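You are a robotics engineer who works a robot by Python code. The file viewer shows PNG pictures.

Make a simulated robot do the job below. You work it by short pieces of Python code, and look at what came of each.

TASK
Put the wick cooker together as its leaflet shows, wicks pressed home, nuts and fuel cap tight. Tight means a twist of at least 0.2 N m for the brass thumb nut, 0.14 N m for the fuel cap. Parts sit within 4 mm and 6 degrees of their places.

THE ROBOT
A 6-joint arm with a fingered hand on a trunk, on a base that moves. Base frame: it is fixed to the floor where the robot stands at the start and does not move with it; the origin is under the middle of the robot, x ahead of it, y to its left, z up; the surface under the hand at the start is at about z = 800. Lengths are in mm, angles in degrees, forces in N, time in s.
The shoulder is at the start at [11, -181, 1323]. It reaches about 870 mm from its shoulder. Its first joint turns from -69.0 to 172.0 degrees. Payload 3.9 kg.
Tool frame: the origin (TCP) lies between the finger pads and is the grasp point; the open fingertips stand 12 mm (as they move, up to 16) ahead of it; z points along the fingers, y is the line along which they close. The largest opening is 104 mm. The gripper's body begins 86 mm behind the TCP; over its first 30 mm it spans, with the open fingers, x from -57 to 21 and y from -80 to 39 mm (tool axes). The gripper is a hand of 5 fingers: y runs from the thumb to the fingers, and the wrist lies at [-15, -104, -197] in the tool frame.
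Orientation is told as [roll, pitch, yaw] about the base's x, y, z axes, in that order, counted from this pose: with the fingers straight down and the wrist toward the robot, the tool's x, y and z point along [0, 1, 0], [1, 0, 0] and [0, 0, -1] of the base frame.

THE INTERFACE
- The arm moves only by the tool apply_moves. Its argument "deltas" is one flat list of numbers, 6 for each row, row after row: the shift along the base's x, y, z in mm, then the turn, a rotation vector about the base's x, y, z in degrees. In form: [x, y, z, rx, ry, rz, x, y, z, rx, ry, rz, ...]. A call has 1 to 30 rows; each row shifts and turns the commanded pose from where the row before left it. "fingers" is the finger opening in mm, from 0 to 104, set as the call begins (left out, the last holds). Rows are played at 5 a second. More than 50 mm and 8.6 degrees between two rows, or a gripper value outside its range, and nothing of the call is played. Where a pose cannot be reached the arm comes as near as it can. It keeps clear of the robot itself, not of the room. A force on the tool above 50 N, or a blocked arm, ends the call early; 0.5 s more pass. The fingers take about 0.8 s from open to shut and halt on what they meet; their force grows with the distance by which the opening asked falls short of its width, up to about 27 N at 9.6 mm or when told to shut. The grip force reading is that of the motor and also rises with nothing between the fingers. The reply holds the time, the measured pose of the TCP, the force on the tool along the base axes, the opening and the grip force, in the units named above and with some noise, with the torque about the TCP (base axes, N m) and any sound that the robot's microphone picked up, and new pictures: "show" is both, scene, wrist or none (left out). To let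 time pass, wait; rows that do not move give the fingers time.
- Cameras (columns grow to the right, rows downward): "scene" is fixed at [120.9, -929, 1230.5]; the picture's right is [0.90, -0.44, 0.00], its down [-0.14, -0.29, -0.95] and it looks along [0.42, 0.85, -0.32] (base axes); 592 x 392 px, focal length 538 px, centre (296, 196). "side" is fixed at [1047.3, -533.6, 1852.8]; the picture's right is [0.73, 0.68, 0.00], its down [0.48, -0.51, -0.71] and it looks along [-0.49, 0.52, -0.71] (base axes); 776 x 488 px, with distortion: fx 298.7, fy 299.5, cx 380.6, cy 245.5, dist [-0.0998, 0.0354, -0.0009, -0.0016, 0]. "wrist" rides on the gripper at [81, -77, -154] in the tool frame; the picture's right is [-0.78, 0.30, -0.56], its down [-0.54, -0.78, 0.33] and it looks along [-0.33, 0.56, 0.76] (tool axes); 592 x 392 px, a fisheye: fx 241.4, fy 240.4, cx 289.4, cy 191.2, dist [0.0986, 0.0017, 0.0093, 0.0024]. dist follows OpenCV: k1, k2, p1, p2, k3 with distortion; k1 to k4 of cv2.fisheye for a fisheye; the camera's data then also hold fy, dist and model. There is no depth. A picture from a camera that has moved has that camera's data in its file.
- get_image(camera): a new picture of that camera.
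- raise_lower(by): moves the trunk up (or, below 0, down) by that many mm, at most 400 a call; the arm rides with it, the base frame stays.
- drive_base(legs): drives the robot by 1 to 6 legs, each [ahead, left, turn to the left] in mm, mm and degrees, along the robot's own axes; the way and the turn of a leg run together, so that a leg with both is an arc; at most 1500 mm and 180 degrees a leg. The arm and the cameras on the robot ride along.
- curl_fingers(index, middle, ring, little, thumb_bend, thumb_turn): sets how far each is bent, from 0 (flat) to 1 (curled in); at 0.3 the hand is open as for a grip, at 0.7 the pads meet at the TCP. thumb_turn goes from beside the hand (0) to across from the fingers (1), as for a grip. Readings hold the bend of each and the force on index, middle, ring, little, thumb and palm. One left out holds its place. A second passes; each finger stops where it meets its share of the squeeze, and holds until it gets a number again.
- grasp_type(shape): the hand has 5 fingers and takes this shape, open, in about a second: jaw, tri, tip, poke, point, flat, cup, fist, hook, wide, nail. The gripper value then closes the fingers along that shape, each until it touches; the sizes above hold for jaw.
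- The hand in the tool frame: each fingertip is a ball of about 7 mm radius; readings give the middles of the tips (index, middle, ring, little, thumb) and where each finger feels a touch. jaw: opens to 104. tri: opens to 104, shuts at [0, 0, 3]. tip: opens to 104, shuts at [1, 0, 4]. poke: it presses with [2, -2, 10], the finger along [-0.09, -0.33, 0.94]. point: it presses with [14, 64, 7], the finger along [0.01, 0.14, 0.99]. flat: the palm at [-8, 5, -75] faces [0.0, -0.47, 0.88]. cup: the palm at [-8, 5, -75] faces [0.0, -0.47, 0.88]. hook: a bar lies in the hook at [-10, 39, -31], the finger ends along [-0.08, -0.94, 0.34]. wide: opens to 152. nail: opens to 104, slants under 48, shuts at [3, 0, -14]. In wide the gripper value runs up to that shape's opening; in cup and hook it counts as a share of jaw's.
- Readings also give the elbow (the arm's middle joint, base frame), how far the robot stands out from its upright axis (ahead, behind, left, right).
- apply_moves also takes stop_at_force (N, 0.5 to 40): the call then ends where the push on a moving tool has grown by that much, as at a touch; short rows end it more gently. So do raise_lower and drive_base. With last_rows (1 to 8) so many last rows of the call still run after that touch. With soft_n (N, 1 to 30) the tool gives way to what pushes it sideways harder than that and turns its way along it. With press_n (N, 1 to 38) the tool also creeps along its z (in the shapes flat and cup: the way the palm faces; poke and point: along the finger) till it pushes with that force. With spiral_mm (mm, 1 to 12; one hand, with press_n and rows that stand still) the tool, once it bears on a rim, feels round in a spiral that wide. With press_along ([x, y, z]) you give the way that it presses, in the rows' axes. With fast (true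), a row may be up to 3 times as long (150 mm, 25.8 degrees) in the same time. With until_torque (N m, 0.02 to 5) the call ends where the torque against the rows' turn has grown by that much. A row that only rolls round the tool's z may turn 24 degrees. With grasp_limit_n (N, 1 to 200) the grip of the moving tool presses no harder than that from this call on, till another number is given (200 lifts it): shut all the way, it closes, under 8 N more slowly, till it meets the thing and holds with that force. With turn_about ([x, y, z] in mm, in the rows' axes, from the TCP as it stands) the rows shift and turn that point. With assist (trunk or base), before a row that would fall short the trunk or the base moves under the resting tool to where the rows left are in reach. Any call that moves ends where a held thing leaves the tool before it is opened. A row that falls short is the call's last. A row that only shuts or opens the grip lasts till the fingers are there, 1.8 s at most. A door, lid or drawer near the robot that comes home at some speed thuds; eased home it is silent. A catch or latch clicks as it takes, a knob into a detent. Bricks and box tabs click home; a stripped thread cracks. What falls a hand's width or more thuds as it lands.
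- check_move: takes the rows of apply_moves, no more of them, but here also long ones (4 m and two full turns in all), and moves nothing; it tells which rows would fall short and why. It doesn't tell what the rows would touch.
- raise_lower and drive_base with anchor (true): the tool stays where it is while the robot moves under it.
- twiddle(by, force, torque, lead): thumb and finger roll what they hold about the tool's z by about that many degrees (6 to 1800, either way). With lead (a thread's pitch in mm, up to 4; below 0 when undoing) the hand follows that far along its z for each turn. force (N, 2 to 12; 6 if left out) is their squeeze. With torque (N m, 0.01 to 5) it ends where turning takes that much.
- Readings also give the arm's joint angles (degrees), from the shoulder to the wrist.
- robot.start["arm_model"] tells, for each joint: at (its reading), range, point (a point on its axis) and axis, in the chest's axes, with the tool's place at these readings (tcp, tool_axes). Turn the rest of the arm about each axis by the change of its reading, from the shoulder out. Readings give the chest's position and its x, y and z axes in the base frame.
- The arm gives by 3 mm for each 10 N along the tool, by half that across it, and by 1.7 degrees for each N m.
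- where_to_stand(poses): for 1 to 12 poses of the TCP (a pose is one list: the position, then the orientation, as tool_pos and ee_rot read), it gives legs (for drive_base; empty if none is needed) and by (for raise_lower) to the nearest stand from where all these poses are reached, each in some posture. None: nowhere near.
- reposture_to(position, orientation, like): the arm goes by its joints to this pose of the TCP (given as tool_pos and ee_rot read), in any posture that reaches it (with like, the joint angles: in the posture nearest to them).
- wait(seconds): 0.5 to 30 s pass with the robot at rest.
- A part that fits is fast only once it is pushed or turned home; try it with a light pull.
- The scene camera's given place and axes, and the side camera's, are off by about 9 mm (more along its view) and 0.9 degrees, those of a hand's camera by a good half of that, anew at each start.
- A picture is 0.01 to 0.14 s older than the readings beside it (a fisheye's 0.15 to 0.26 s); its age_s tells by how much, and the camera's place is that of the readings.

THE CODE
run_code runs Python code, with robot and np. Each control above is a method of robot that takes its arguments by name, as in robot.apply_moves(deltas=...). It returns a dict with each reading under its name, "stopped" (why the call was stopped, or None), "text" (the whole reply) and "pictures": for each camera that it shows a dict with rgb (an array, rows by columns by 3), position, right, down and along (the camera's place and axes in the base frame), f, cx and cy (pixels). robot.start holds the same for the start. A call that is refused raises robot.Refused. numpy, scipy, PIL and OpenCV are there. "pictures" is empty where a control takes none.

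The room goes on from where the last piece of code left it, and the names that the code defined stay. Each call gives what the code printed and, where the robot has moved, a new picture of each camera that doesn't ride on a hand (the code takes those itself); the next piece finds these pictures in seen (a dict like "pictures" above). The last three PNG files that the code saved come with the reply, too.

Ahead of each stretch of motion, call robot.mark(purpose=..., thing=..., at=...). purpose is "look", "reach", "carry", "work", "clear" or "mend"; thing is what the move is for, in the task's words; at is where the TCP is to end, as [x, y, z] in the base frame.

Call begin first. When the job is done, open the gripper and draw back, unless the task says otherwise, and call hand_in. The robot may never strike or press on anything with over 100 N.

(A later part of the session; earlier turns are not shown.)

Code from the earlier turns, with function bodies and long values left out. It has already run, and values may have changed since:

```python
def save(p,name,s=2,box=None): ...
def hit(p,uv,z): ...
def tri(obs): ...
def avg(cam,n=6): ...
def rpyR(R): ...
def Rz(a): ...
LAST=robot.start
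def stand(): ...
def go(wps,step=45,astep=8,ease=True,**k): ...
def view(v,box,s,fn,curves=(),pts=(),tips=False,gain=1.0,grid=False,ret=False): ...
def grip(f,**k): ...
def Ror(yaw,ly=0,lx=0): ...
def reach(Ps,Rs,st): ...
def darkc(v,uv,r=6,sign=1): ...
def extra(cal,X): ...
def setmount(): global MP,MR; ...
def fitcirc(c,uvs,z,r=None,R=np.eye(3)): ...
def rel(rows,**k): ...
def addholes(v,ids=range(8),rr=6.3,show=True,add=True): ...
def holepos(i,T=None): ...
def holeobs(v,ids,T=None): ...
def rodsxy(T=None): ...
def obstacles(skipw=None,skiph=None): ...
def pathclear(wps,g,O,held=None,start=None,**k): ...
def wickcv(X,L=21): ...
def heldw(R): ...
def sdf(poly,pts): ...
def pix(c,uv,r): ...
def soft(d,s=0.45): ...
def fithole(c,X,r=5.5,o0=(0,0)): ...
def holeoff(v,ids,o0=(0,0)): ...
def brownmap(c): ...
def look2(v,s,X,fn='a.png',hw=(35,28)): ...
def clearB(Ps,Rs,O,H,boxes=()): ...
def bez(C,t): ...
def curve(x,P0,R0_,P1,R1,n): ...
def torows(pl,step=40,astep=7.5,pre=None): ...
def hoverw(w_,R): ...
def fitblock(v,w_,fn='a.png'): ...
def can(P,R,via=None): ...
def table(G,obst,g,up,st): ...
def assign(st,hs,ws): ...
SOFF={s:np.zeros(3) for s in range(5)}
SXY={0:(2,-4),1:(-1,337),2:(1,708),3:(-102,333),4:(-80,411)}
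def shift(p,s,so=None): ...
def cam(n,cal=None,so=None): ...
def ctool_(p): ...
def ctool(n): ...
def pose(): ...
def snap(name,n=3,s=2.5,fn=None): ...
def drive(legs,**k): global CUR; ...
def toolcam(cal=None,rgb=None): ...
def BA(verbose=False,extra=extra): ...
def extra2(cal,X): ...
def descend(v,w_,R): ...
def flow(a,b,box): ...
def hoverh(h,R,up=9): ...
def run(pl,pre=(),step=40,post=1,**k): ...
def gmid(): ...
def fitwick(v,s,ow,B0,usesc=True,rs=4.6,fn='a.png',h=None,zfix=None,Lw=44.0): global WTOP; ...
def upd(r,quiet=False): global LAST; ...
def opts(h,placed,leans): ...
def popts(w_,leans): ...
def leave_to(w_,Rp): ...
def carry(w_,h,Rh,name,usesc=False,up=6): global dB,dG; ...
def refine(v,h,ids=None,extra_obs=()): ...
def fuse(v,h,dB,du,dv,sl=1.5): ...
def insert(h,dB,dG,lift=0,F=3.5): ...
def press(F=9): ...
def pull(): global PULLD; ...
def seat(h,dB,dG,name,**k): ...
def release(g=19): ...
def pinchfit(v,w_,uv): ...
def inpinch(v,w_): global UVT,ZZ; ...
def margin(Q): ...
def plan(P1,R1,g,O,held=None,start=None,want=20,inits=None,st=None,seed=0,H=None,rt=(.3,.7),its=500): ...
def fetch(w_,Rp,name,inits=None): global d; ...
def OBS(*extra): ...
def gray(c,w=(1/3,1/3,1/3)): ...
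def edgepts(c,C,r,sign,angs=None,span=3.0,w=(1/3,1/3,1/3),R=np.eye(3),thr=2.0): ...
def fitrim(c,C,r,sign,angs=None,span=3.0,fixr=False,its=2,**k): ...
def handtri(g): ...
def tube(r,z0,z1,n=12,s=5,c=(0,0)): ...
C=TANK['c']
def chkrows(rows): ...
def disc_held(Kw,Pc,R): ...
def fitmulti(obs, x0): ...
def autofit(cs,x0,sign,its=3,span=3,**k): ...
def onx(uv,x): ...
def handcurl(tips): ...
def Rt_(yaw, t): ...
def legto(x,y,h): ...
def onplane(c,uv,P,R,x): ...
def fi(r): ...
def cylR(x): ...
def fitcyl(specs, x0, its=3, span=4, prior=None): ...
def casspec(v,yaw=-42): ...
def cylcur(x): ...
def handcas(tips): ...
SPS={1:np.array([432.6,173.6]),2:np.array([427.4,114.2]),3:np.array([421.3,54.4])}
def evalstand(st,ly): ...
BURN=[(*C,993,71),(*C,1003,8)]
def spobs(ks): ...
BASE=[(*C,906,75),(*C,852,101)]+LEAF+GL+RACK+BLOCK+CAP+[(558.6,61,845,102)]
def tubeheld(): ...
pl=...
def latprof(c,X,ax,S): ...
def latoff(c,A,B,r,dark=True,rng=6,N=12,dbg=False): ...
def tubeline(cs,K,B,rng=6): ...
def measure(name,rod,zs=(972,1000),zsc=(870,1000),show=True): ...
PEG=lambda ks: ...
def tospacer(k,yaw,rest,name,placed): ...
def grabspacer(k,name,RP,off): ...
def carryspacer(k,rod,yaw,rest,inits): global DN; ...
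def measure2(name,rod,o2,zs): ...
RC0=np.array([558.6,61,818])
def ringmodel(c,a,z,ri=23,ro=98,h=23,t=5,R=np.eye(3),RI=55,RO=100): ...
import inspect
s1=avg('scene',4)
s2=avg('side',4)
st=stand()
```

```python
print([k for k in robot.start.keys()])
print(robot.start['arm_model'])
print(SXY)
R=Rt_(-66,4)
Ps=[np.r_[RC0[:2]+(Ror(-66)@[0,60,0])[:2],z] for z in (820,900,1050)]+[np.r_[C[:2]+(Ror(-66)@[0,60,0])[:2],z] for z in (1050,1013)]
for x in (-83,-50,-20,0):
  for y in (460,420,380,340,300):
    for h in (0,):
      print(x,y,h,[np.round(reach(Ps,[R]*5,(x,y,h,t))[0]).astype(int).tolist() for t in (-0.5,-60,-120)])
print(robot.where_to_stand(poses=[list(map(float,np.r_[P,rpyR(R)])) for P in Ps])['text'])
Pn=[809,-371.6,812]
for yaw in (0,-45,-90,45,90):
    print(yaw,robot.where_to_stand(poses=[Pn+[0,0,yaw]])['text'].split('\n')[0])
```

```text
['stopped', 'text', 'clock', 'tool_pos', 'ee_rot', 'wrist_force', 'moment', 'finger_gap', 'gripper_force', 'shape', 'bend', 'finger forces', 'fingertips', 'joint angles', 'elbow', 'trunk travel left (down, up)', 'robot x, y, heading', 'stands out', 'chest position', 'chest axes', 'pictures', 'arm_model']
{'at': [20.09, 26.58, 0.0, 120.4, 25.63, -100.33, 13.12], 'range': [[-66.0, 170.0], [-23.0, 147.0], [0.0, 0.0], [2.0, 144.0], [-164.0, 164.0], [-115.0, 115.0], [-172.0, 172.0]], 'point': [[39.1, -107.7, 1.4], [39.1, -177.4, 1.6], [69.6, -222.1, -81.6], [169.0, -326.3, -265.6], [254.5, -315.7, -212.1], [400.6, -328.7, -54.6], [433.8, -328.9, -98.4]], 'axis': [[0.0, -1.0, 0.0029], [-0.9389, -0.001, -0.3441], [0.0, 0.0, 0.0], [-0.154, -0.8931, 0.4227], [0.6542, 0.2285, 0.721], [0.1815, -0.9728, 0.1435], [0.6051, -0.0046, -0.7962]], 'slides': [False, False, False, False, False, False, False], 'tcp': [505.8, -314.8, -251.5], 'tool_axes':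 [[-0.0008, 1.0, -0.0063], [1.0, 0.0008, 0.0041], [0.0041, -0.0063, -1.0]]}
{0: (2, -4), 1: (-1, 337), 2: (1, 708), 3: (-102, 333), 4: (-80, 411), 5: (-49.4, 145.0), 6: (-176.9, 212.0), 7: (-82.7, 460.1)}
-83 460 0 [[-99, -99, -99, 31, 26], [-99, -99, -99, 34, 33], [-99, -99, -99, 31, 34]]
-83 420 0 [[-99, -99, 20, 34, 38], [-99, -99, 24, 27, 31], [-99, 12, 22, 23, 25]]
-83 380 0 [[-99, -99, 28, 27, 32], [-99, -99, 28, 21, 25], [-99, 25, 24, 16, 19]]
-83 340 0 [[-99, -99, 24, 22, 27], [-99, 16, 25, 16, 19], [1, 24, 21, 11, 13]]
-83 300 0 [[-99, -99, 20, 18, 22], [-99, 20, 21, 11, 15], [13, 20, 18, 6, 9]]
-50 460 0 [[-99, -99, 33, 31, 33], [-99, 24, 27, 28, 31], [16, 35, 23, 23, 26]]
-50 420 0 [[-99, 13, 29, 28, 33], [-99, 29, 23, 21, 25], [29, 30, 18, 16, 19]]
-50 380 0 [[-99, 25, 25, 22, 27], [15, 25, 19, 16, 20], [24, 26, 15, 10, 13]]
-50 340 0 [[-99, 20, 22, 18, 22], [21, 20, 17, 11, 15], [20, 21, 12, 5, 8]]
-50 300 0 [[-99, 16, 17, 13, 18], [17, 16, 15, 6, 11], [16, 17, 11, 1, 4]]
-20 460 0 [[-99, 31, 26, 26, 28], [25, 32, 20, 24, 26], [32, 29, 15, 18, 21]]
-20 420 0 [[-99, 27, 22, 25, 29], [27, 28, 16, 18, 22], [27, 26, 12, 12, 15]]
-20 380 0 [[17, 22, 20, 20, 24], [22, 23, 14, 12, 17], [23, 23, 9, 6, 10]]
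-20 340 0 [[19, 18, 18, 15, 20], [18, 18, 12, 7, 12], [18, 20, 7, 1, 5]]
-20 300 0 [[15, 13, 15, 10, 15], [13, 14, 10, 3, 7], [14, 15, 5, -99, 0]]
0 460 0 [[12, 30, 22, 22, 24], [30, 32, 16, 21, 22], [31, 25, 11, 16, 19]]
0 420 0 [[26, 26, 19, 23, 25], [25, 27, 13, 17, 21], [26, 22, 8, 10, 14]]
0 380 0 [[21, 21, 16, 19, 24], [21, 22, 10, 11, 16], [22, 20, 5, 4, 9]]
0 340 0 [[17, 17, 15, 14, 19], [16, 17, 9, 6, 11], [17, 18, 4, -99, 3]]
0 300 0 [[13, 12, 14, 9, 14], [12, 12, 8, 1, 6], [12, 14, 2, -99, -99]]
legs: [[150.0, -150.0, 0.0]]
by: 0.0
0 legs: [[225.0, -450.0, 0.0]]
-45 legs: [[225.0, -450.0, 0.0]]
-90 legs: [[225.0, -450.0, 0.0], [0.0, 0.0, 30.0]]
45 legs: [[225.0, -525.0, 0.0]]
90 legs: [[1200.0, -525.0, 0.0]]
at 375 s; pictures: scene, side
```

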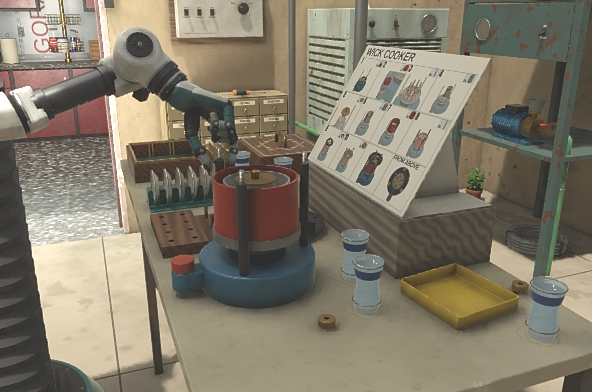

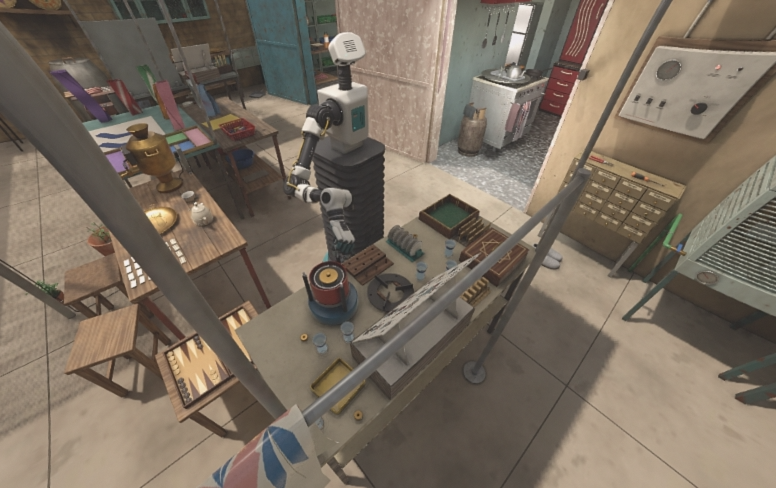

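```python
RG_=Rt_(-66,5)
PG=np.r_[RC0[:2]+(Ror(-66)@[0,60,0])[:2],823.5]
P0,R0c=pose()
O=BASE+BURN+rodsxy()+PEG([0,1,2])
Ph=np.array([PG[0]-80,PG[1]+30,925])
pl=plan(Ph,RG_,28,O,start=(P0+[0,0,36],R0c),inits=[([410,-40,1075],[490,30,1020]),([400,-20,1070],[470,40,1000])],rt=(.25,.75))
robot.mark(purpose='reach',thing='top ring',at=[float(v) for v in PG])
if pl['ok']:
    r=run(pl,pre=[[0,0,14],[0,0,22]],post=0)
    print(r['heard'] if 'heard' in r else '')
```

```text
Traceback (most recent call last):
  File "code193", line 4, in <module>
    O=BASE+BURN+rodsxy()+PEG([0,1,2])
                         ~~~^^^^^^^^^
  File "code177", line 1, in <lambda>
    PEG=lambda ks:[(*SPS[k],845,4) for k in ks]
                     ~~~^^^
KeyError: 0
at 375 s; pictures: none, as the robot has not moved
```

```python
PEGS=PEG(list(SPS.keys())); print(PEGS)
O=BASE+BURN+rodsxy()+PEGS
Ph=np.array([PG[0]-80,PG[1]+30,925])
pl=plan(Ph,RG_,28,O,start=(P0+[0,0,36],R0c),inits=[([410,-40,1075],[490,30,1020]),([400,-20,1070],[470,40,1000])],rt=(.25,.75))
robot.mark(purpose='reach',thing='top ring',at=[float(v) for v in PG])
if pl['ok']:
    r=run(pl,pre=[[0,0,14],[0,0,22]],post=0)
    print(r['heard'] if 'heard' in r else '')
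```

```text
[(np.float64(432.6), np.float64(173.6), 845, 4), (np.float64(427.4), np.float64(114.2), 845, 4), (np.float64(421.3), np.float64(54.4), 845, 4)]
plan: length 191 shortfall 0.0 reach margin 26 zmax 1042 [15 18 19 21 27 38 40 34 38 34 37 46]
t 378.9 P [504.8, 37.7, 924.3] rpy [-0.1, 4.8, -65.8] F [1.3, -1.0, 0.3] M [-0.02, -0.01, 0.0] gap 28.8 gf 0.0 heard None stop
at 379 s; pictures: scene, side
```

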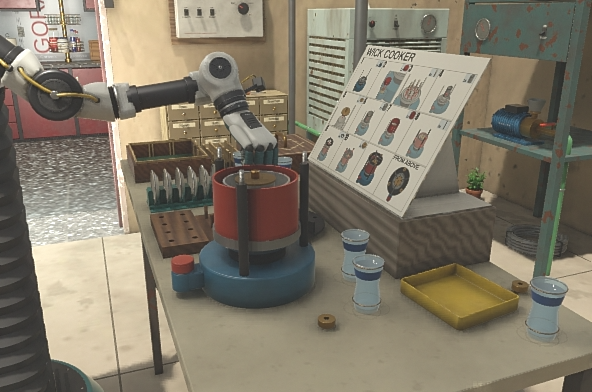

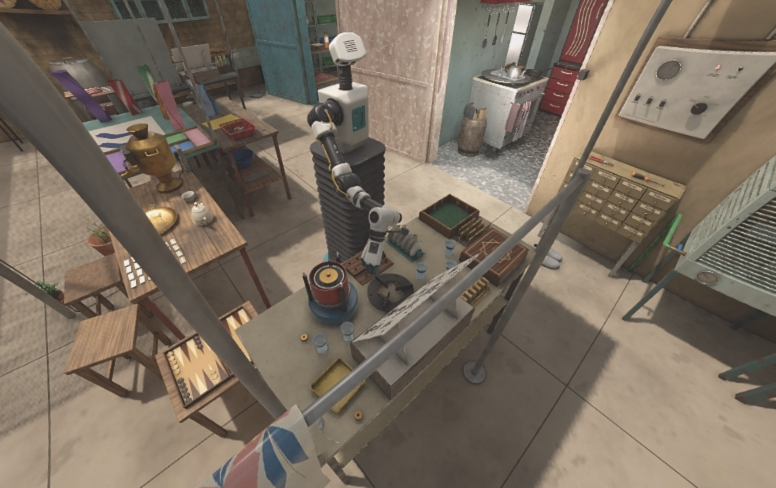

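```python
pa=snap('r0')
r=drive([legto(-4,428,0)])
r=upd(robot.grasp_type(shape='tri')); print(r['fingertips'])
pb=snap('r1')
view('r0',(0,0,592,392),2,'a.png',curves=ringmodel(RC0,-5.7,818,ri=21,ro=97,RI=56.5),gain=1.5)
view('r1',(0,0,592,392),2,'b.png',curves=ringmodel(RC0,-5.7,818,ri=21,ro=97,RI=56.5),gain=1.5)
print(SOFF)
```

```text
t 380.7 P [579.8, 2.1, 924.1] rpy [-0.1, 4.8, -66.0] F [-0.9, 0.0, 0.3] M [-0.02, 0.0, -0.02] gap 28.8 gf 0.0 heard None stop 
(-4.0, 425.1, -0.1, -0.900000000000091)
t 381.6 P [579.4, 2.2, 923.9] rpy [-0.1, 4.8, -66.0] F [-0.2, 0.7, -0.1] M [-0.02, -0.05, -0.05] gap 93.5 gf 0.1 heard None stop 
[[6.0, 55.0, 4.1], [-8.5, 52.2, 4.1], [-24.7, -7.0, -55.0], [-34.9, -8.4, -62.2], [0.2, -59.1, 2.4]]
{0: array([0., 0., 0.]), 1: array([0., 0., 0.]), 2: array([0., 0., 0.]), 3: array([0., 0., 0.]), 4: array([0., 0., 0.]), 5: array([0., 0., 0.]), 6: array([0., 0., 0.]), 7: array([0., 0., 0.]), 8: array([0., 0., 0.])}
at 382 s; pictures: scene, side, a.png, b.png
```

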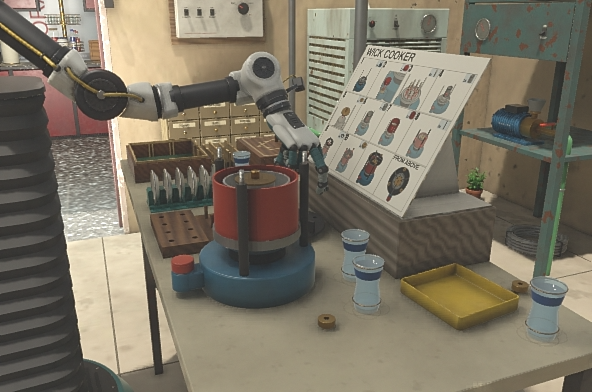

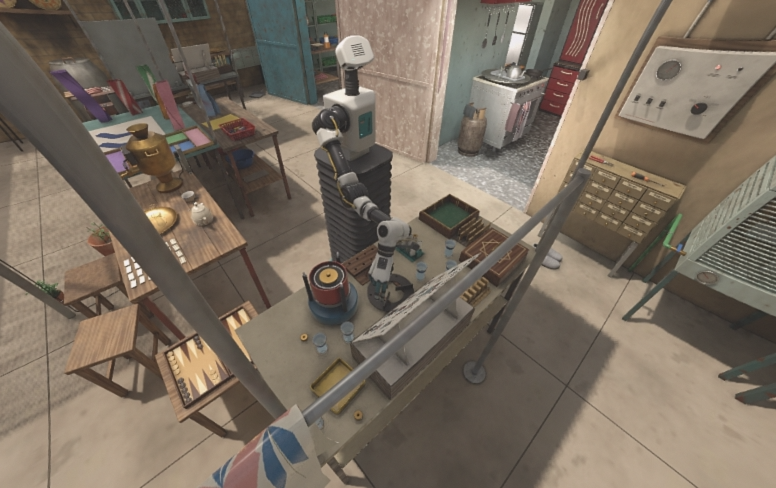

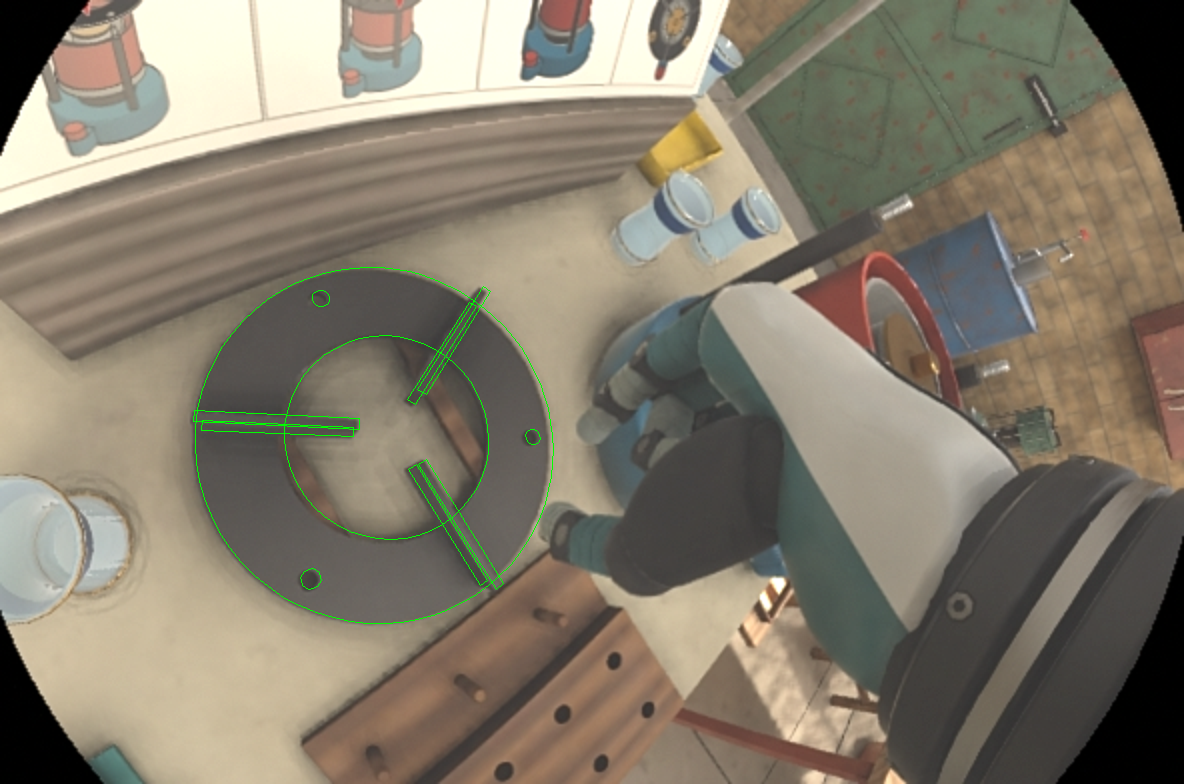

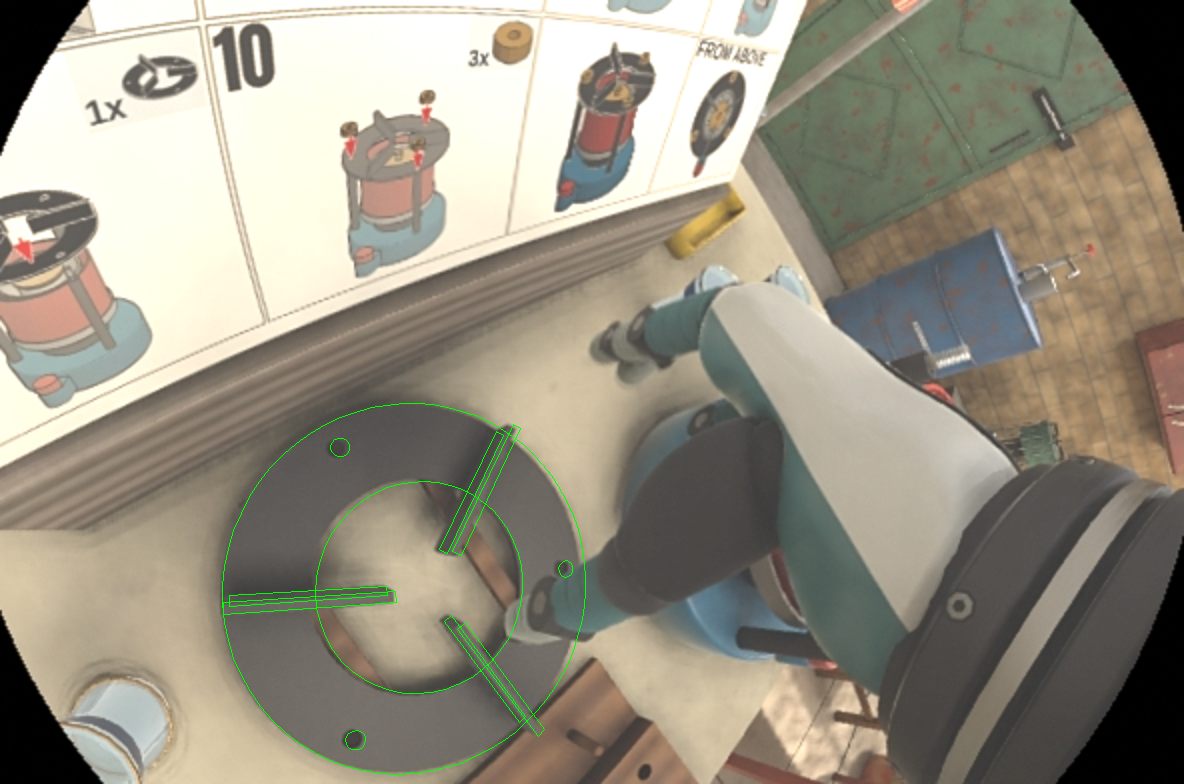

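```python
for nm in ('r0','r1'):
    c=cam(nm)
    try:
        print(nm,'outer',fitrim(c,np.r_[RC0[:2],818],100,1,span=4))
    except Exception as e: print(e)
view('r1',(100,190,310,392),5,'a.png',curves=ringmodel(RC0,-5.7,818,ri=21,ro=97,RI=56.5),gain=2)
view('r1',(100,190,310,392),5,'b.png',gain=2)
view('r0',(85,120,295,322),5,'c.png',gain=2)
```

```text
rim [559.4  63.4 818. ] r 99.14 n 45 mad 0.13
r0 outer (array([559.4,  63.4, 818. ]), np.float64(99.1408151786841))
rim [560.7  62.7 818. ] r 98.79 n 29 mad 0.16
r1 outer (array([560.7,  62.7, 818. ]), np.float64(98.79438140192777))
at 382 s; pictures: a.png, b.png, c.png
```

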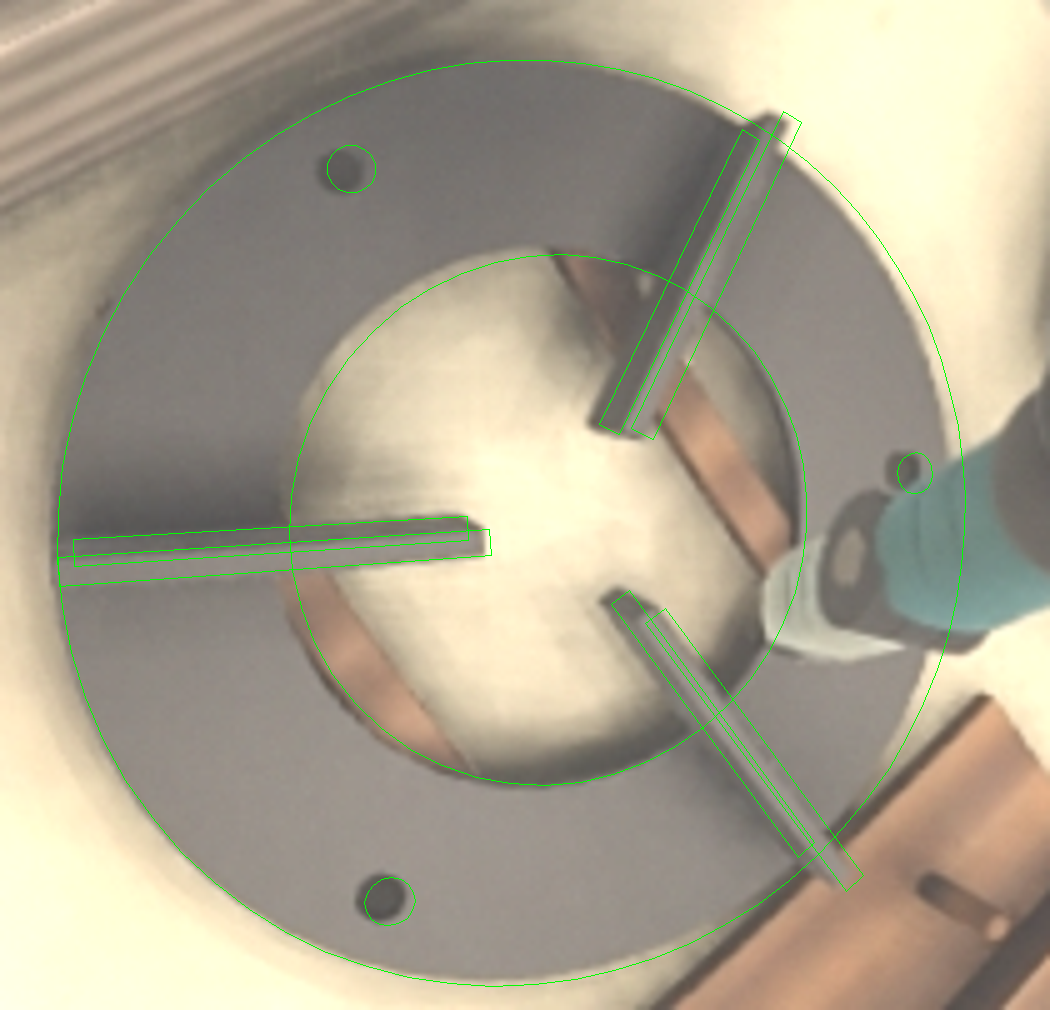

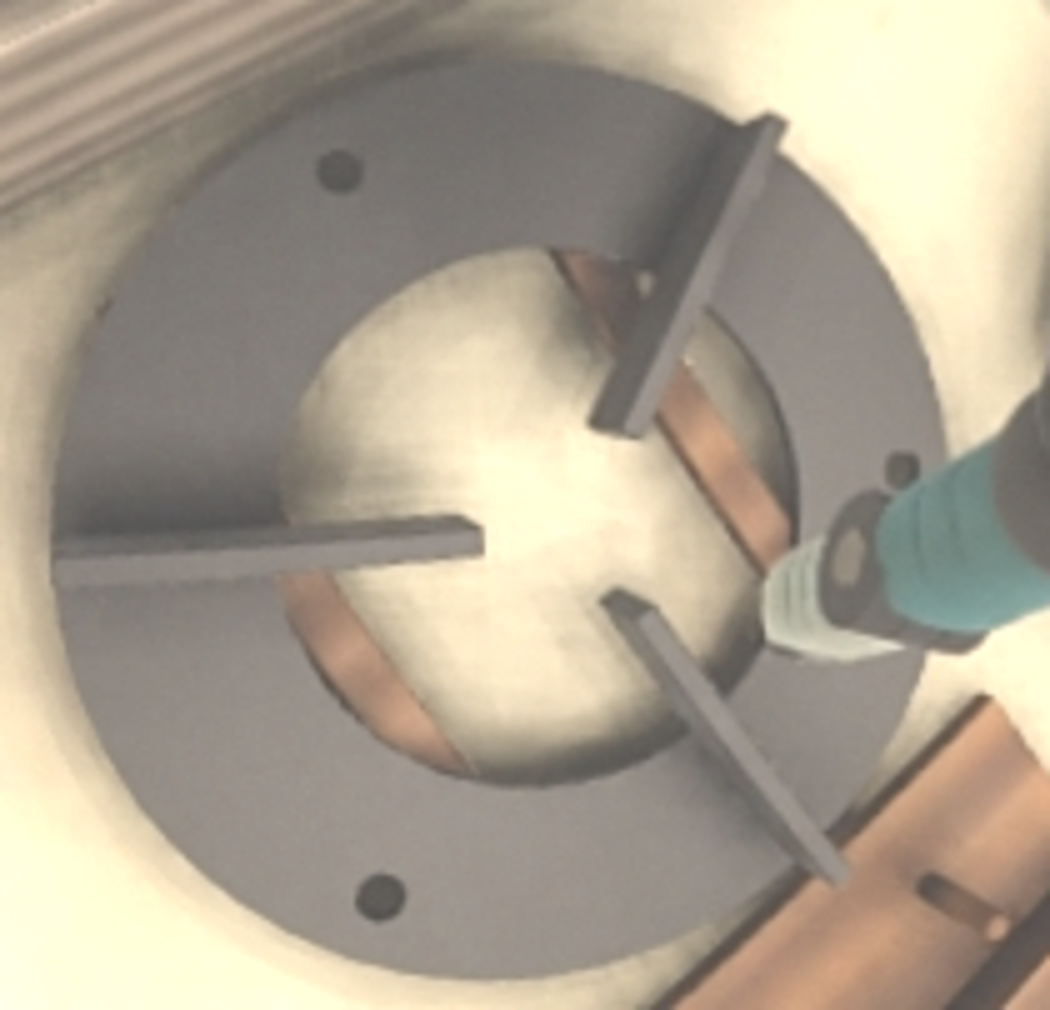

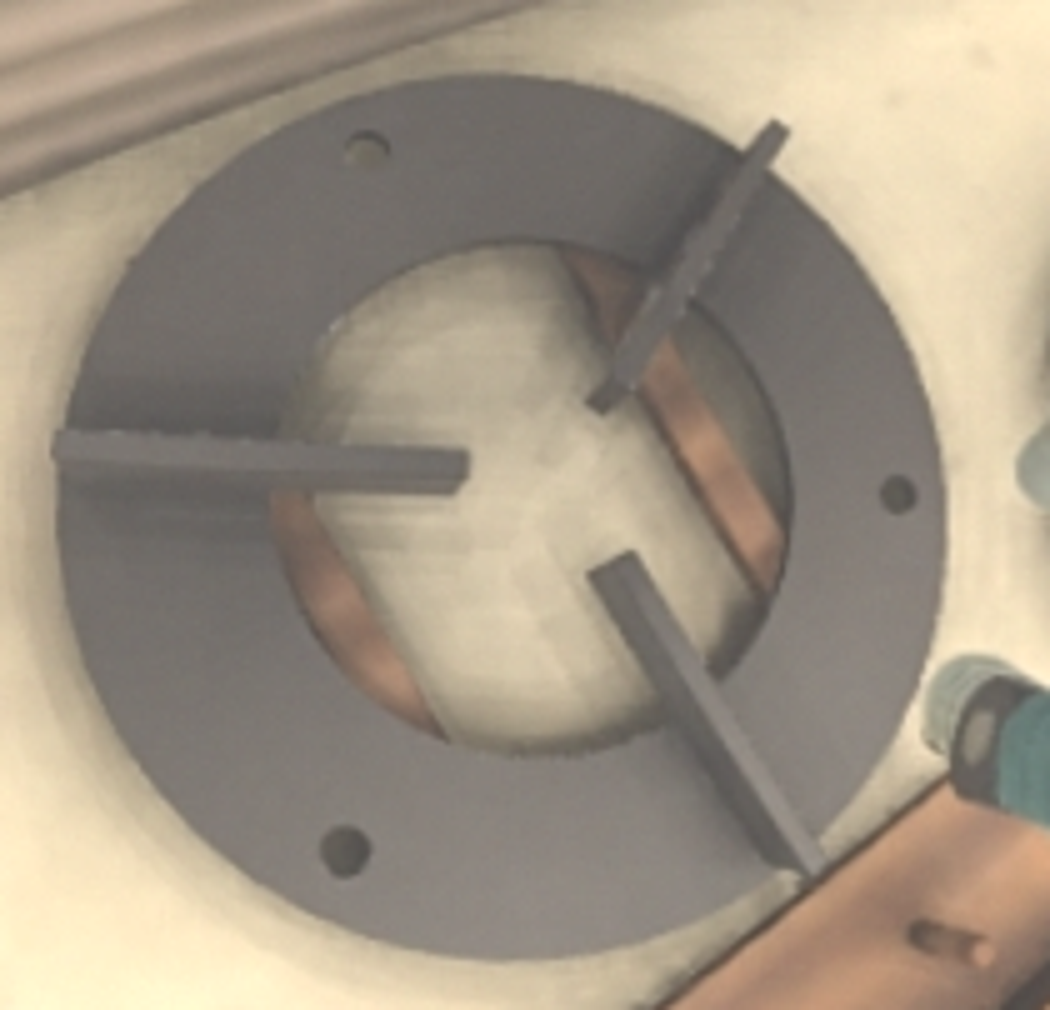

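```python
def zp(u,v,x0,y0,s): return np.array([(u+.5)/s-.5+x0,(v+.5)/s-.5+y0])
h1=[zp(*p,100,190,5) for p in ((340,171),(902,468),(381,897))]
h0=[zp(*p,85,120,5) for p in ((367,150),(898,494),(345,850))]
c0,c1=cam('r0'),cam('r1')
for a,b in zip(h0,h1): print(tri([(c0,a),(c1,b)]))
for c,h in ((c0,h0),(c1,h1)):
  for z in (818,816,814):
    X=np.array([hit(c,u,z) for u in h]); m=X.mean(0); print(z,m.round(1),np.linalg.norm(X-m,axis=1).round(1),np.degrees(np.arctan2((X-m)[:,1],(X-m)[:,0])).round(1))
# support at -66: top corners inner/outer, bottom inner
for nm,u0,u1 in (('outer top',(780,126),(777,118)),('inner top',(618,392),(633,434)),('inner bottom',(598,408),(600,427))):
    print(nm,tri([(c0,zp(*u0,85,120,5)),(c1,zp(*u1,100,190,5))]))
print([ (np.array(r_[:2])-C[:2]).round(1) for r_ in rodsxy()], [np.degrees(np.arctan2(r_[1]-C[1],r_[0]-C[0])).round(1) for r_ in rodsxy()])
```

```text
(array([645.4,  54.4, 815.7]), [array([ 0.1, -0. ]), array([-0.1, -0. ])])
(array([509.1,  -9.6, 811.5]), [array([-0.1,  0. ]), array([ 0.1, -0. ])])
(array([523.4, 140.9, 813. ]), [array([ 0.1, -0. ]), array([-0.1,  0. ])])
818 [559.5  63.2 818. ] [85.5 85.4 85.4] [  -5.4 -125.4  114.6]
816 [559.6  62.7 816. ] [86.1 86.  86.1] [  -5.4 -125.4  114.6]
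814 [559.7  62.2 814. ] [86.8 86.7 86.7] [  -5.4 -125.4  114.6]
818 [560.8  62.5 818. ] [84.8 85.  85.2] [  -5.3 -125.1  114.7]
816 [560.3  62.3 816. ] [85.4 85.6 85.8] [  -5.3 -125.1  114.7]
814 [559.8  62.  814. ] [86.1 86.3 86.5] [  -5.3 -125.1  114.7]
outer top (array([600.1, -25.9, 837.9]), [array([-0.2,  0. ]), array([ 0.2, -0. ])])
inner top (array([567. ,  42.3, 833.5]), [array([ 0.6, -0.1]), array([-0.6,  0.2])])
inner bottom (array([568.1,  42.2, 814. ]), [array([-0.1,  0. ]), array([ 0.1, -0. ])])
[array([-50.7, -69.5]), array([85.5, -9.1]), array([-34.8,  78.6])] [np.float64(-126.1), np.float64(-6.1), np.float64(113.9)]
at 382 s; pictures: none, as the robot has not moved
```

```python
RC1=np.array([560.0,62.2,815.]); AY=-65.3
RG_=Rt_(AY,5); u_=Rz(AY)@[1,0,0]
PG=np.r_[RC1[:2]+u_[:2]*61.8,821.0]
print(PG)
robot.mark(purpose='reach',thing='top ring',at=[float(v) for v in PG])
r=go([(PG+[0,0,34],RG_)],step=30,fingers=94); print(r['fingertips'])
P,R=pose(); d=PG-P
r=rel([[d[0],d[1],d[2]*0.4],[0,0,d[2]*0.35],[0,0,d[2]*0.25],[0,0,0],[0,0,0]],stop_at_force=3); print(r['fingertips'],fi(r))
p=snap('r2')
view('r2',(0,0,592,392),2,'a.png',curves=ringmodel(RC1,-5.3,815,ri=21,ro=97,RI=56.5),gain=1.6,tips=True)
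view('r2',(170,130,370,350),4.5,'b.png',gain=2)
```

```text
[585.8   6.1 821. ]
t 383.6 P [587.3, 6.7, 856.5] rpy [-0.1, 4.9, -65.6] F [-0.3, 0.4, 0.8] M [0.0, 0.02, 0.01] gap 93.1 gf 0.1 heard None stop 
[[8.2, 53.5, 3.8], [-9.1, 53.6, 3.9], [-25.2, -7.8, -54.9], [-34.9, -8.4, -62.2], [-0.5, -53.8, 3.1]]
t 386.2 P [585.2, 4.6, 821.0] rpy [-0.1, 4.9, -65.6] F [-0.4, 1.4, 0.2] M [0.0, -0.01, -0.03] gap 93.1 gf 0.0 heard None stop 
  tips [[8.2, 53.5, 3.8], [-9.1, 53.6, 3.9], [-25.2, -7.8, -54.9], [-34.9, -8.4, -62.2], [-0.5, -55.5, 3.6]] 
  f [0.1, 0.1, 0.1, 0.0, 0.5, 0.0] touch [None, None, None, None, [0.3, -44.6, -14.3]] bend [0.34, 0.34, 0.95, 0.96, 0.35, 0.98] meanF [-0.14, 0.46, 0.35]
[[8.2, 53.5, 3.8], [-9.1, 53.6, 3.9], [-25.2, -7.8, -54.9], [-34.9, -8.4, -62.2], [-0.5, -55.5, 3.6]] None
at 386 s; pictures: scene, side, a.png, b.png
```

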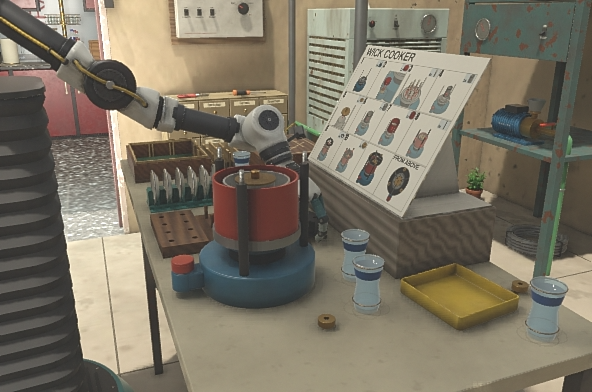

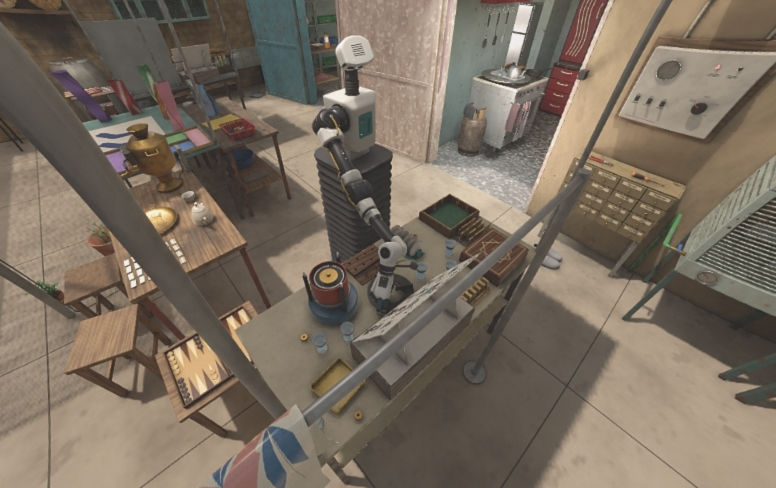

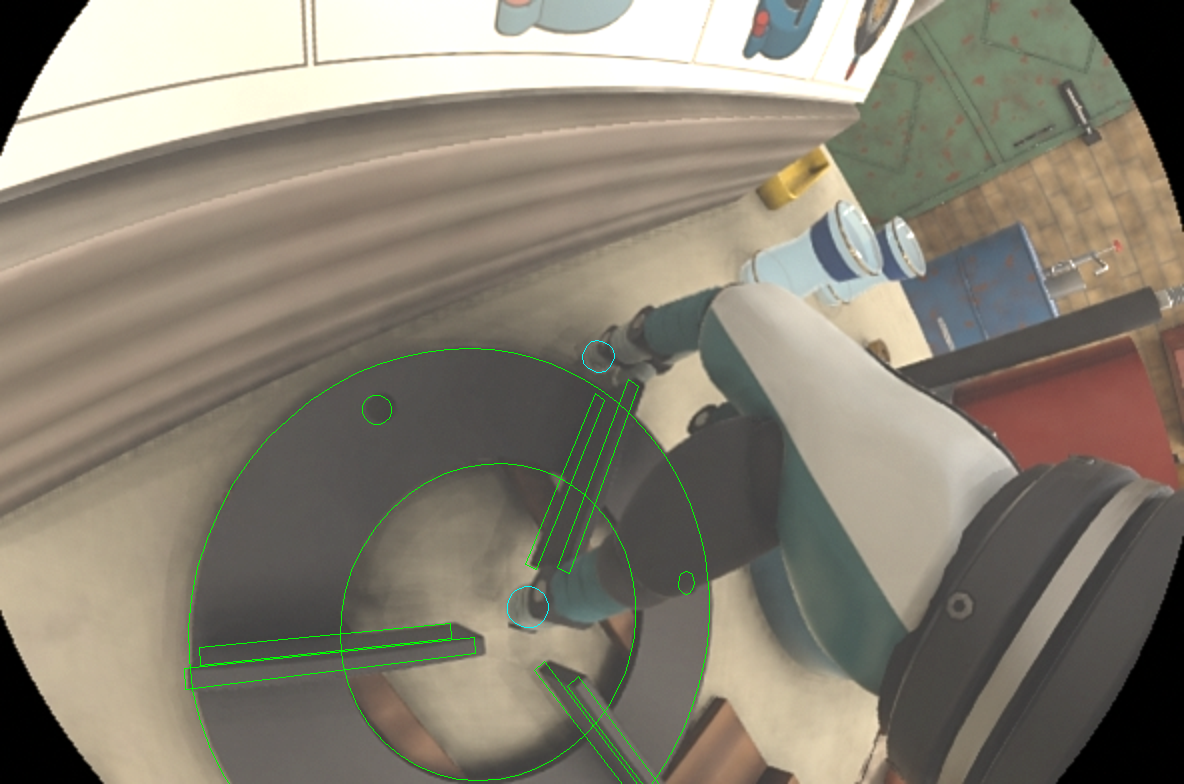

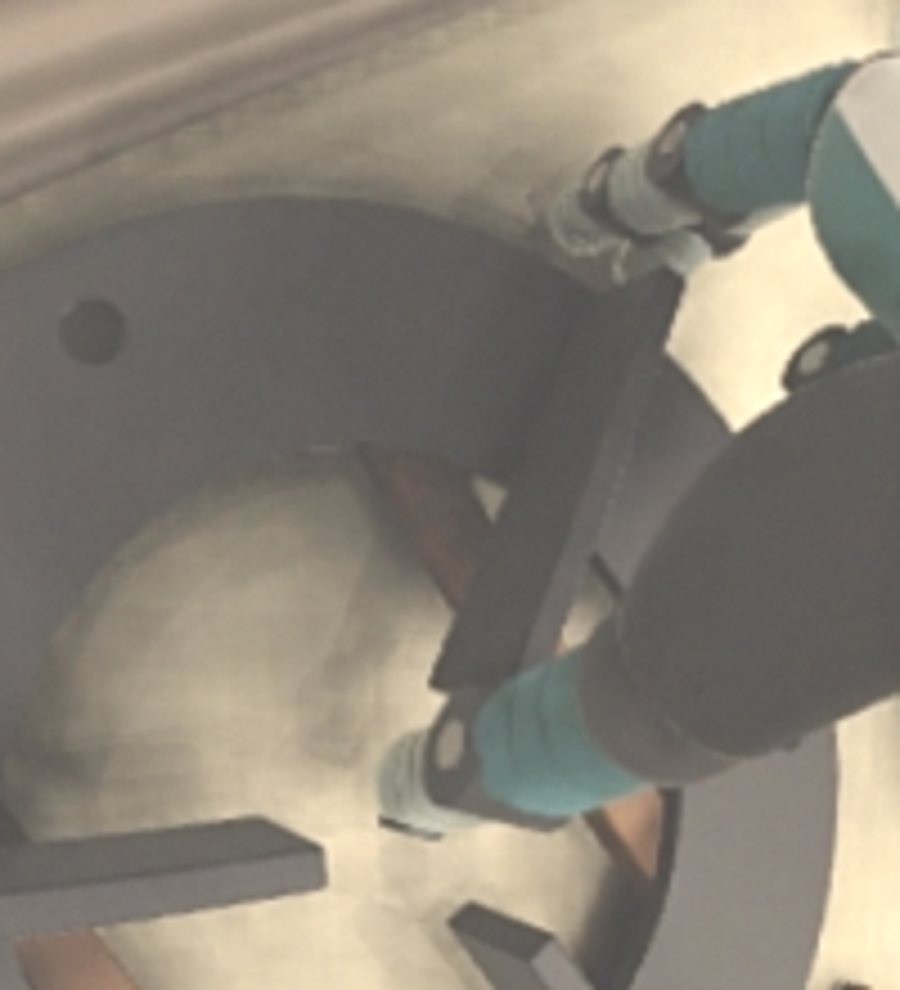

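```python
c=cam('r2'); P,R=c['tool']
Cc,rr=fitrim(c,RC1,100,1,angs=np.r_[np.arange(-40,120,4),np.arange(-110,-80,4)],span=4,fixr=True,thr=1)
Ci,ri_=fitrim(c,RC1,56.5,-1,angs=np.r_[np.arange(-20,45,4),np.arange(65,160,4)],span=4,thr=1)
hA=hit(c,zp(93,331,170,130,4.5),815); print(hA, hA-Rz(-5.3)@[86,0,0])
for X in (Cc,Ci,hA-Rz(-5.3)@[86,0,0]): print((R.T@(X-P)).round(1))
print('inner bottom corner',(R.T@(hit(c,zp(430,686,170,130,4.5),815)-P)).round(1))
print('outer top',(R.T@(hit(c,zp(670,272,170,130,4.5),838)-P)).round(1))
print(P,rpyR(R))
```

```text
rim [560.3  60.9 815. ] r 100.00 n 23 mad 0.24
rim [559.6  61.9 815. ] r 55.92 n 21 mad 0.18
[645.7  52.5 815. ] [560.   60.5 815. ]
[  0.6 -60.7  10.7]
[  0.4 -61.9  10.8]
[  0.2 -60.3  10.6]
inner bottom corner [  1.5 -40.3   8.9]
outer top [  0.   34.7 -20.5]
[585.1   4.8 820.5] [ -0.1   4.8 -65.6]
at 386 s; pictures: none, as the robot has not moved
```

```python
r=grip(0,grasp_limit_n=20); fi(r)
p=snap('r3')
view('r3',(0,0,592,392),2,'a.png',curves=ringmodel([560,61],-5.4,815,ri=21,ro=97,RI=56),gain=1.6,tips=True)
view('r3',(170,130,370,350),4.5,'b.png',gain=2)
```

```text
t 387.9 P [586.1, 5.8, 822.0] rpy [-0.1, 4.7, -65.6] F [-0.5, 1.2, 2.2] M [-0.13, -0.08, -0.02] gap 76.9 gf 20.3 heard None stop 
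  tips [[9.3, 40.8, 3.9], [-8.9, 41.5, 4.3], [-25.4, -6.8, -60.1], [-36.1, -7.5, -65.7], [0.1, -47.5, 3.9]] 
  f [10.3, 9.0, 0.1, 0.1, 21.8, 0.1] touch [[8.6, 37.4, 5.0], [-8.5, 37.0, 3.4], None, None, [1.4, -42.9, -14.9]] bend [0.43, 0.44, 0.98, 0.99, 0.37, 0.99] meanF [-0.25, 0.31, 0.74]
at 388 s; pictures: scene, side, a.png, b.png
```

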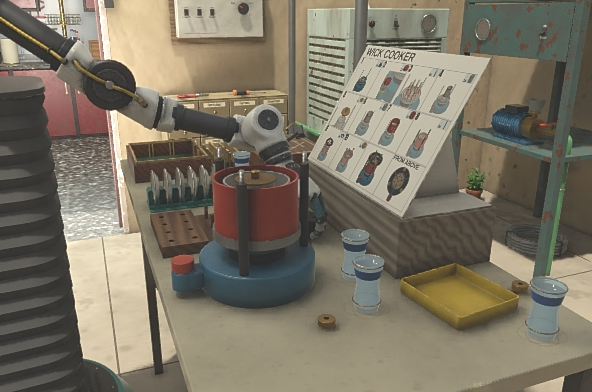

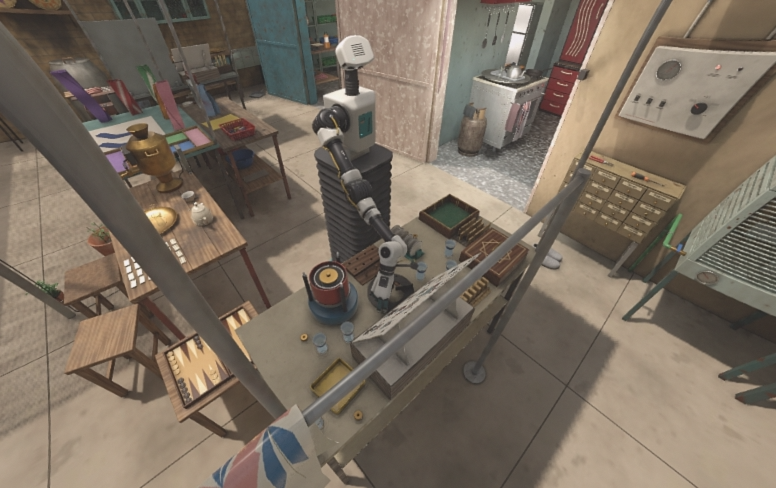

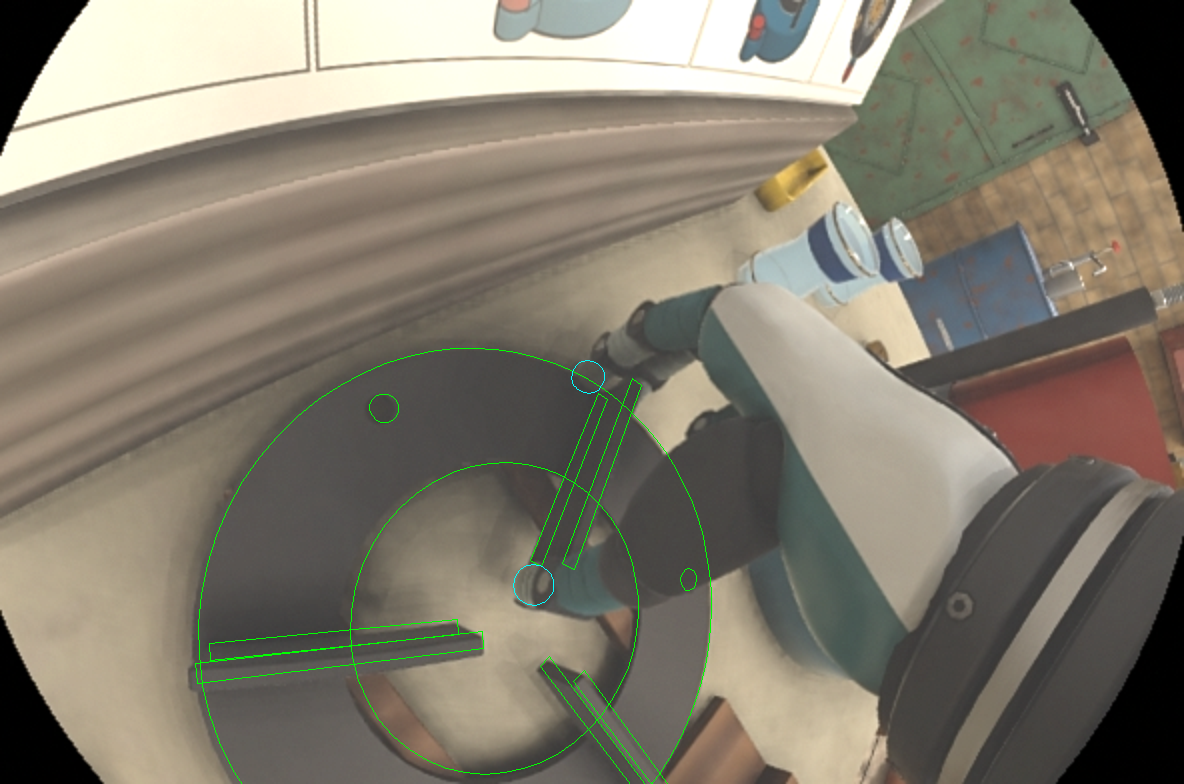

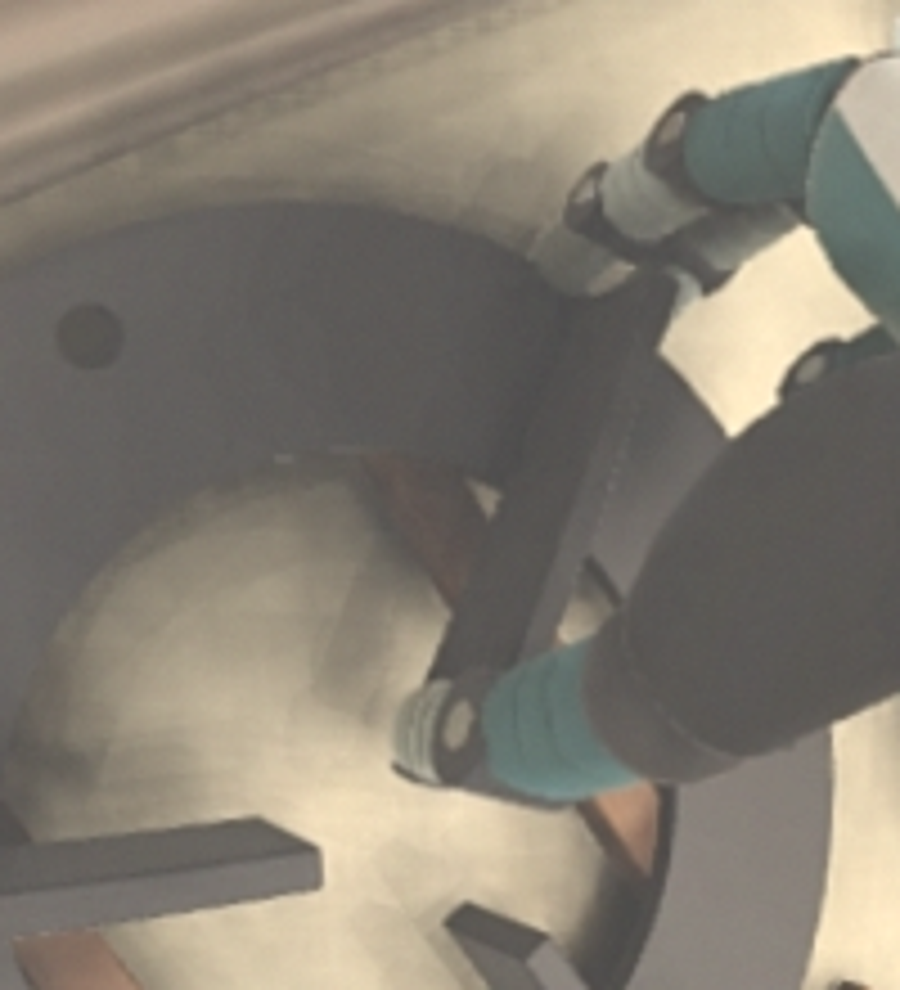

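```python
PL=np.r_[C[:2]+u_[:2]*62,1013]
robot.mark(purpose='carry',thing='top ring',at=[float(v) for v in PL])
r=rel([[0,0,4],[0,0,7],[0,0,9],[0,0,0],[0,0,0]]); fi(r)
p=snap('r4')
view('r4',(0,0,592,392),2,'a.png',curves=ringmodel([560,61],-5.4,835,ri=21,ro=97,RI=56),gain=1.6,tips=True)
```

```text
t 389.8 P [584.5, 6.7, 839.9] rpy [0.0, 4.9, -65.1] F [0.2, -0.2, -3.5] M [-0.24, -0.11, -0.02] gap 76.6 gf 20.0 heard None stop 
  tips [[9.9, 42.1, 3.8], [-8.9, 41.5, 4.3], [-24.6, -5.2, -65.0], [-36.9, -5.9, -69.5], [1.2, -46.8, 3.6]] 
  f [10.5, 9.5, 0.0, 0.1, 20.2, 0.1] touch [[8.9, 37.1, 3.7], [-8.6, 37.4, 3.9], None, None, [1.7, -42.4, -8.3]] bend [0.43, 0.44, 1.0, 1.0, 0.38, 0.98] meanF [0.13, 0.14, -3.64]
at 390 s; pictures: scene, side, a.png
```

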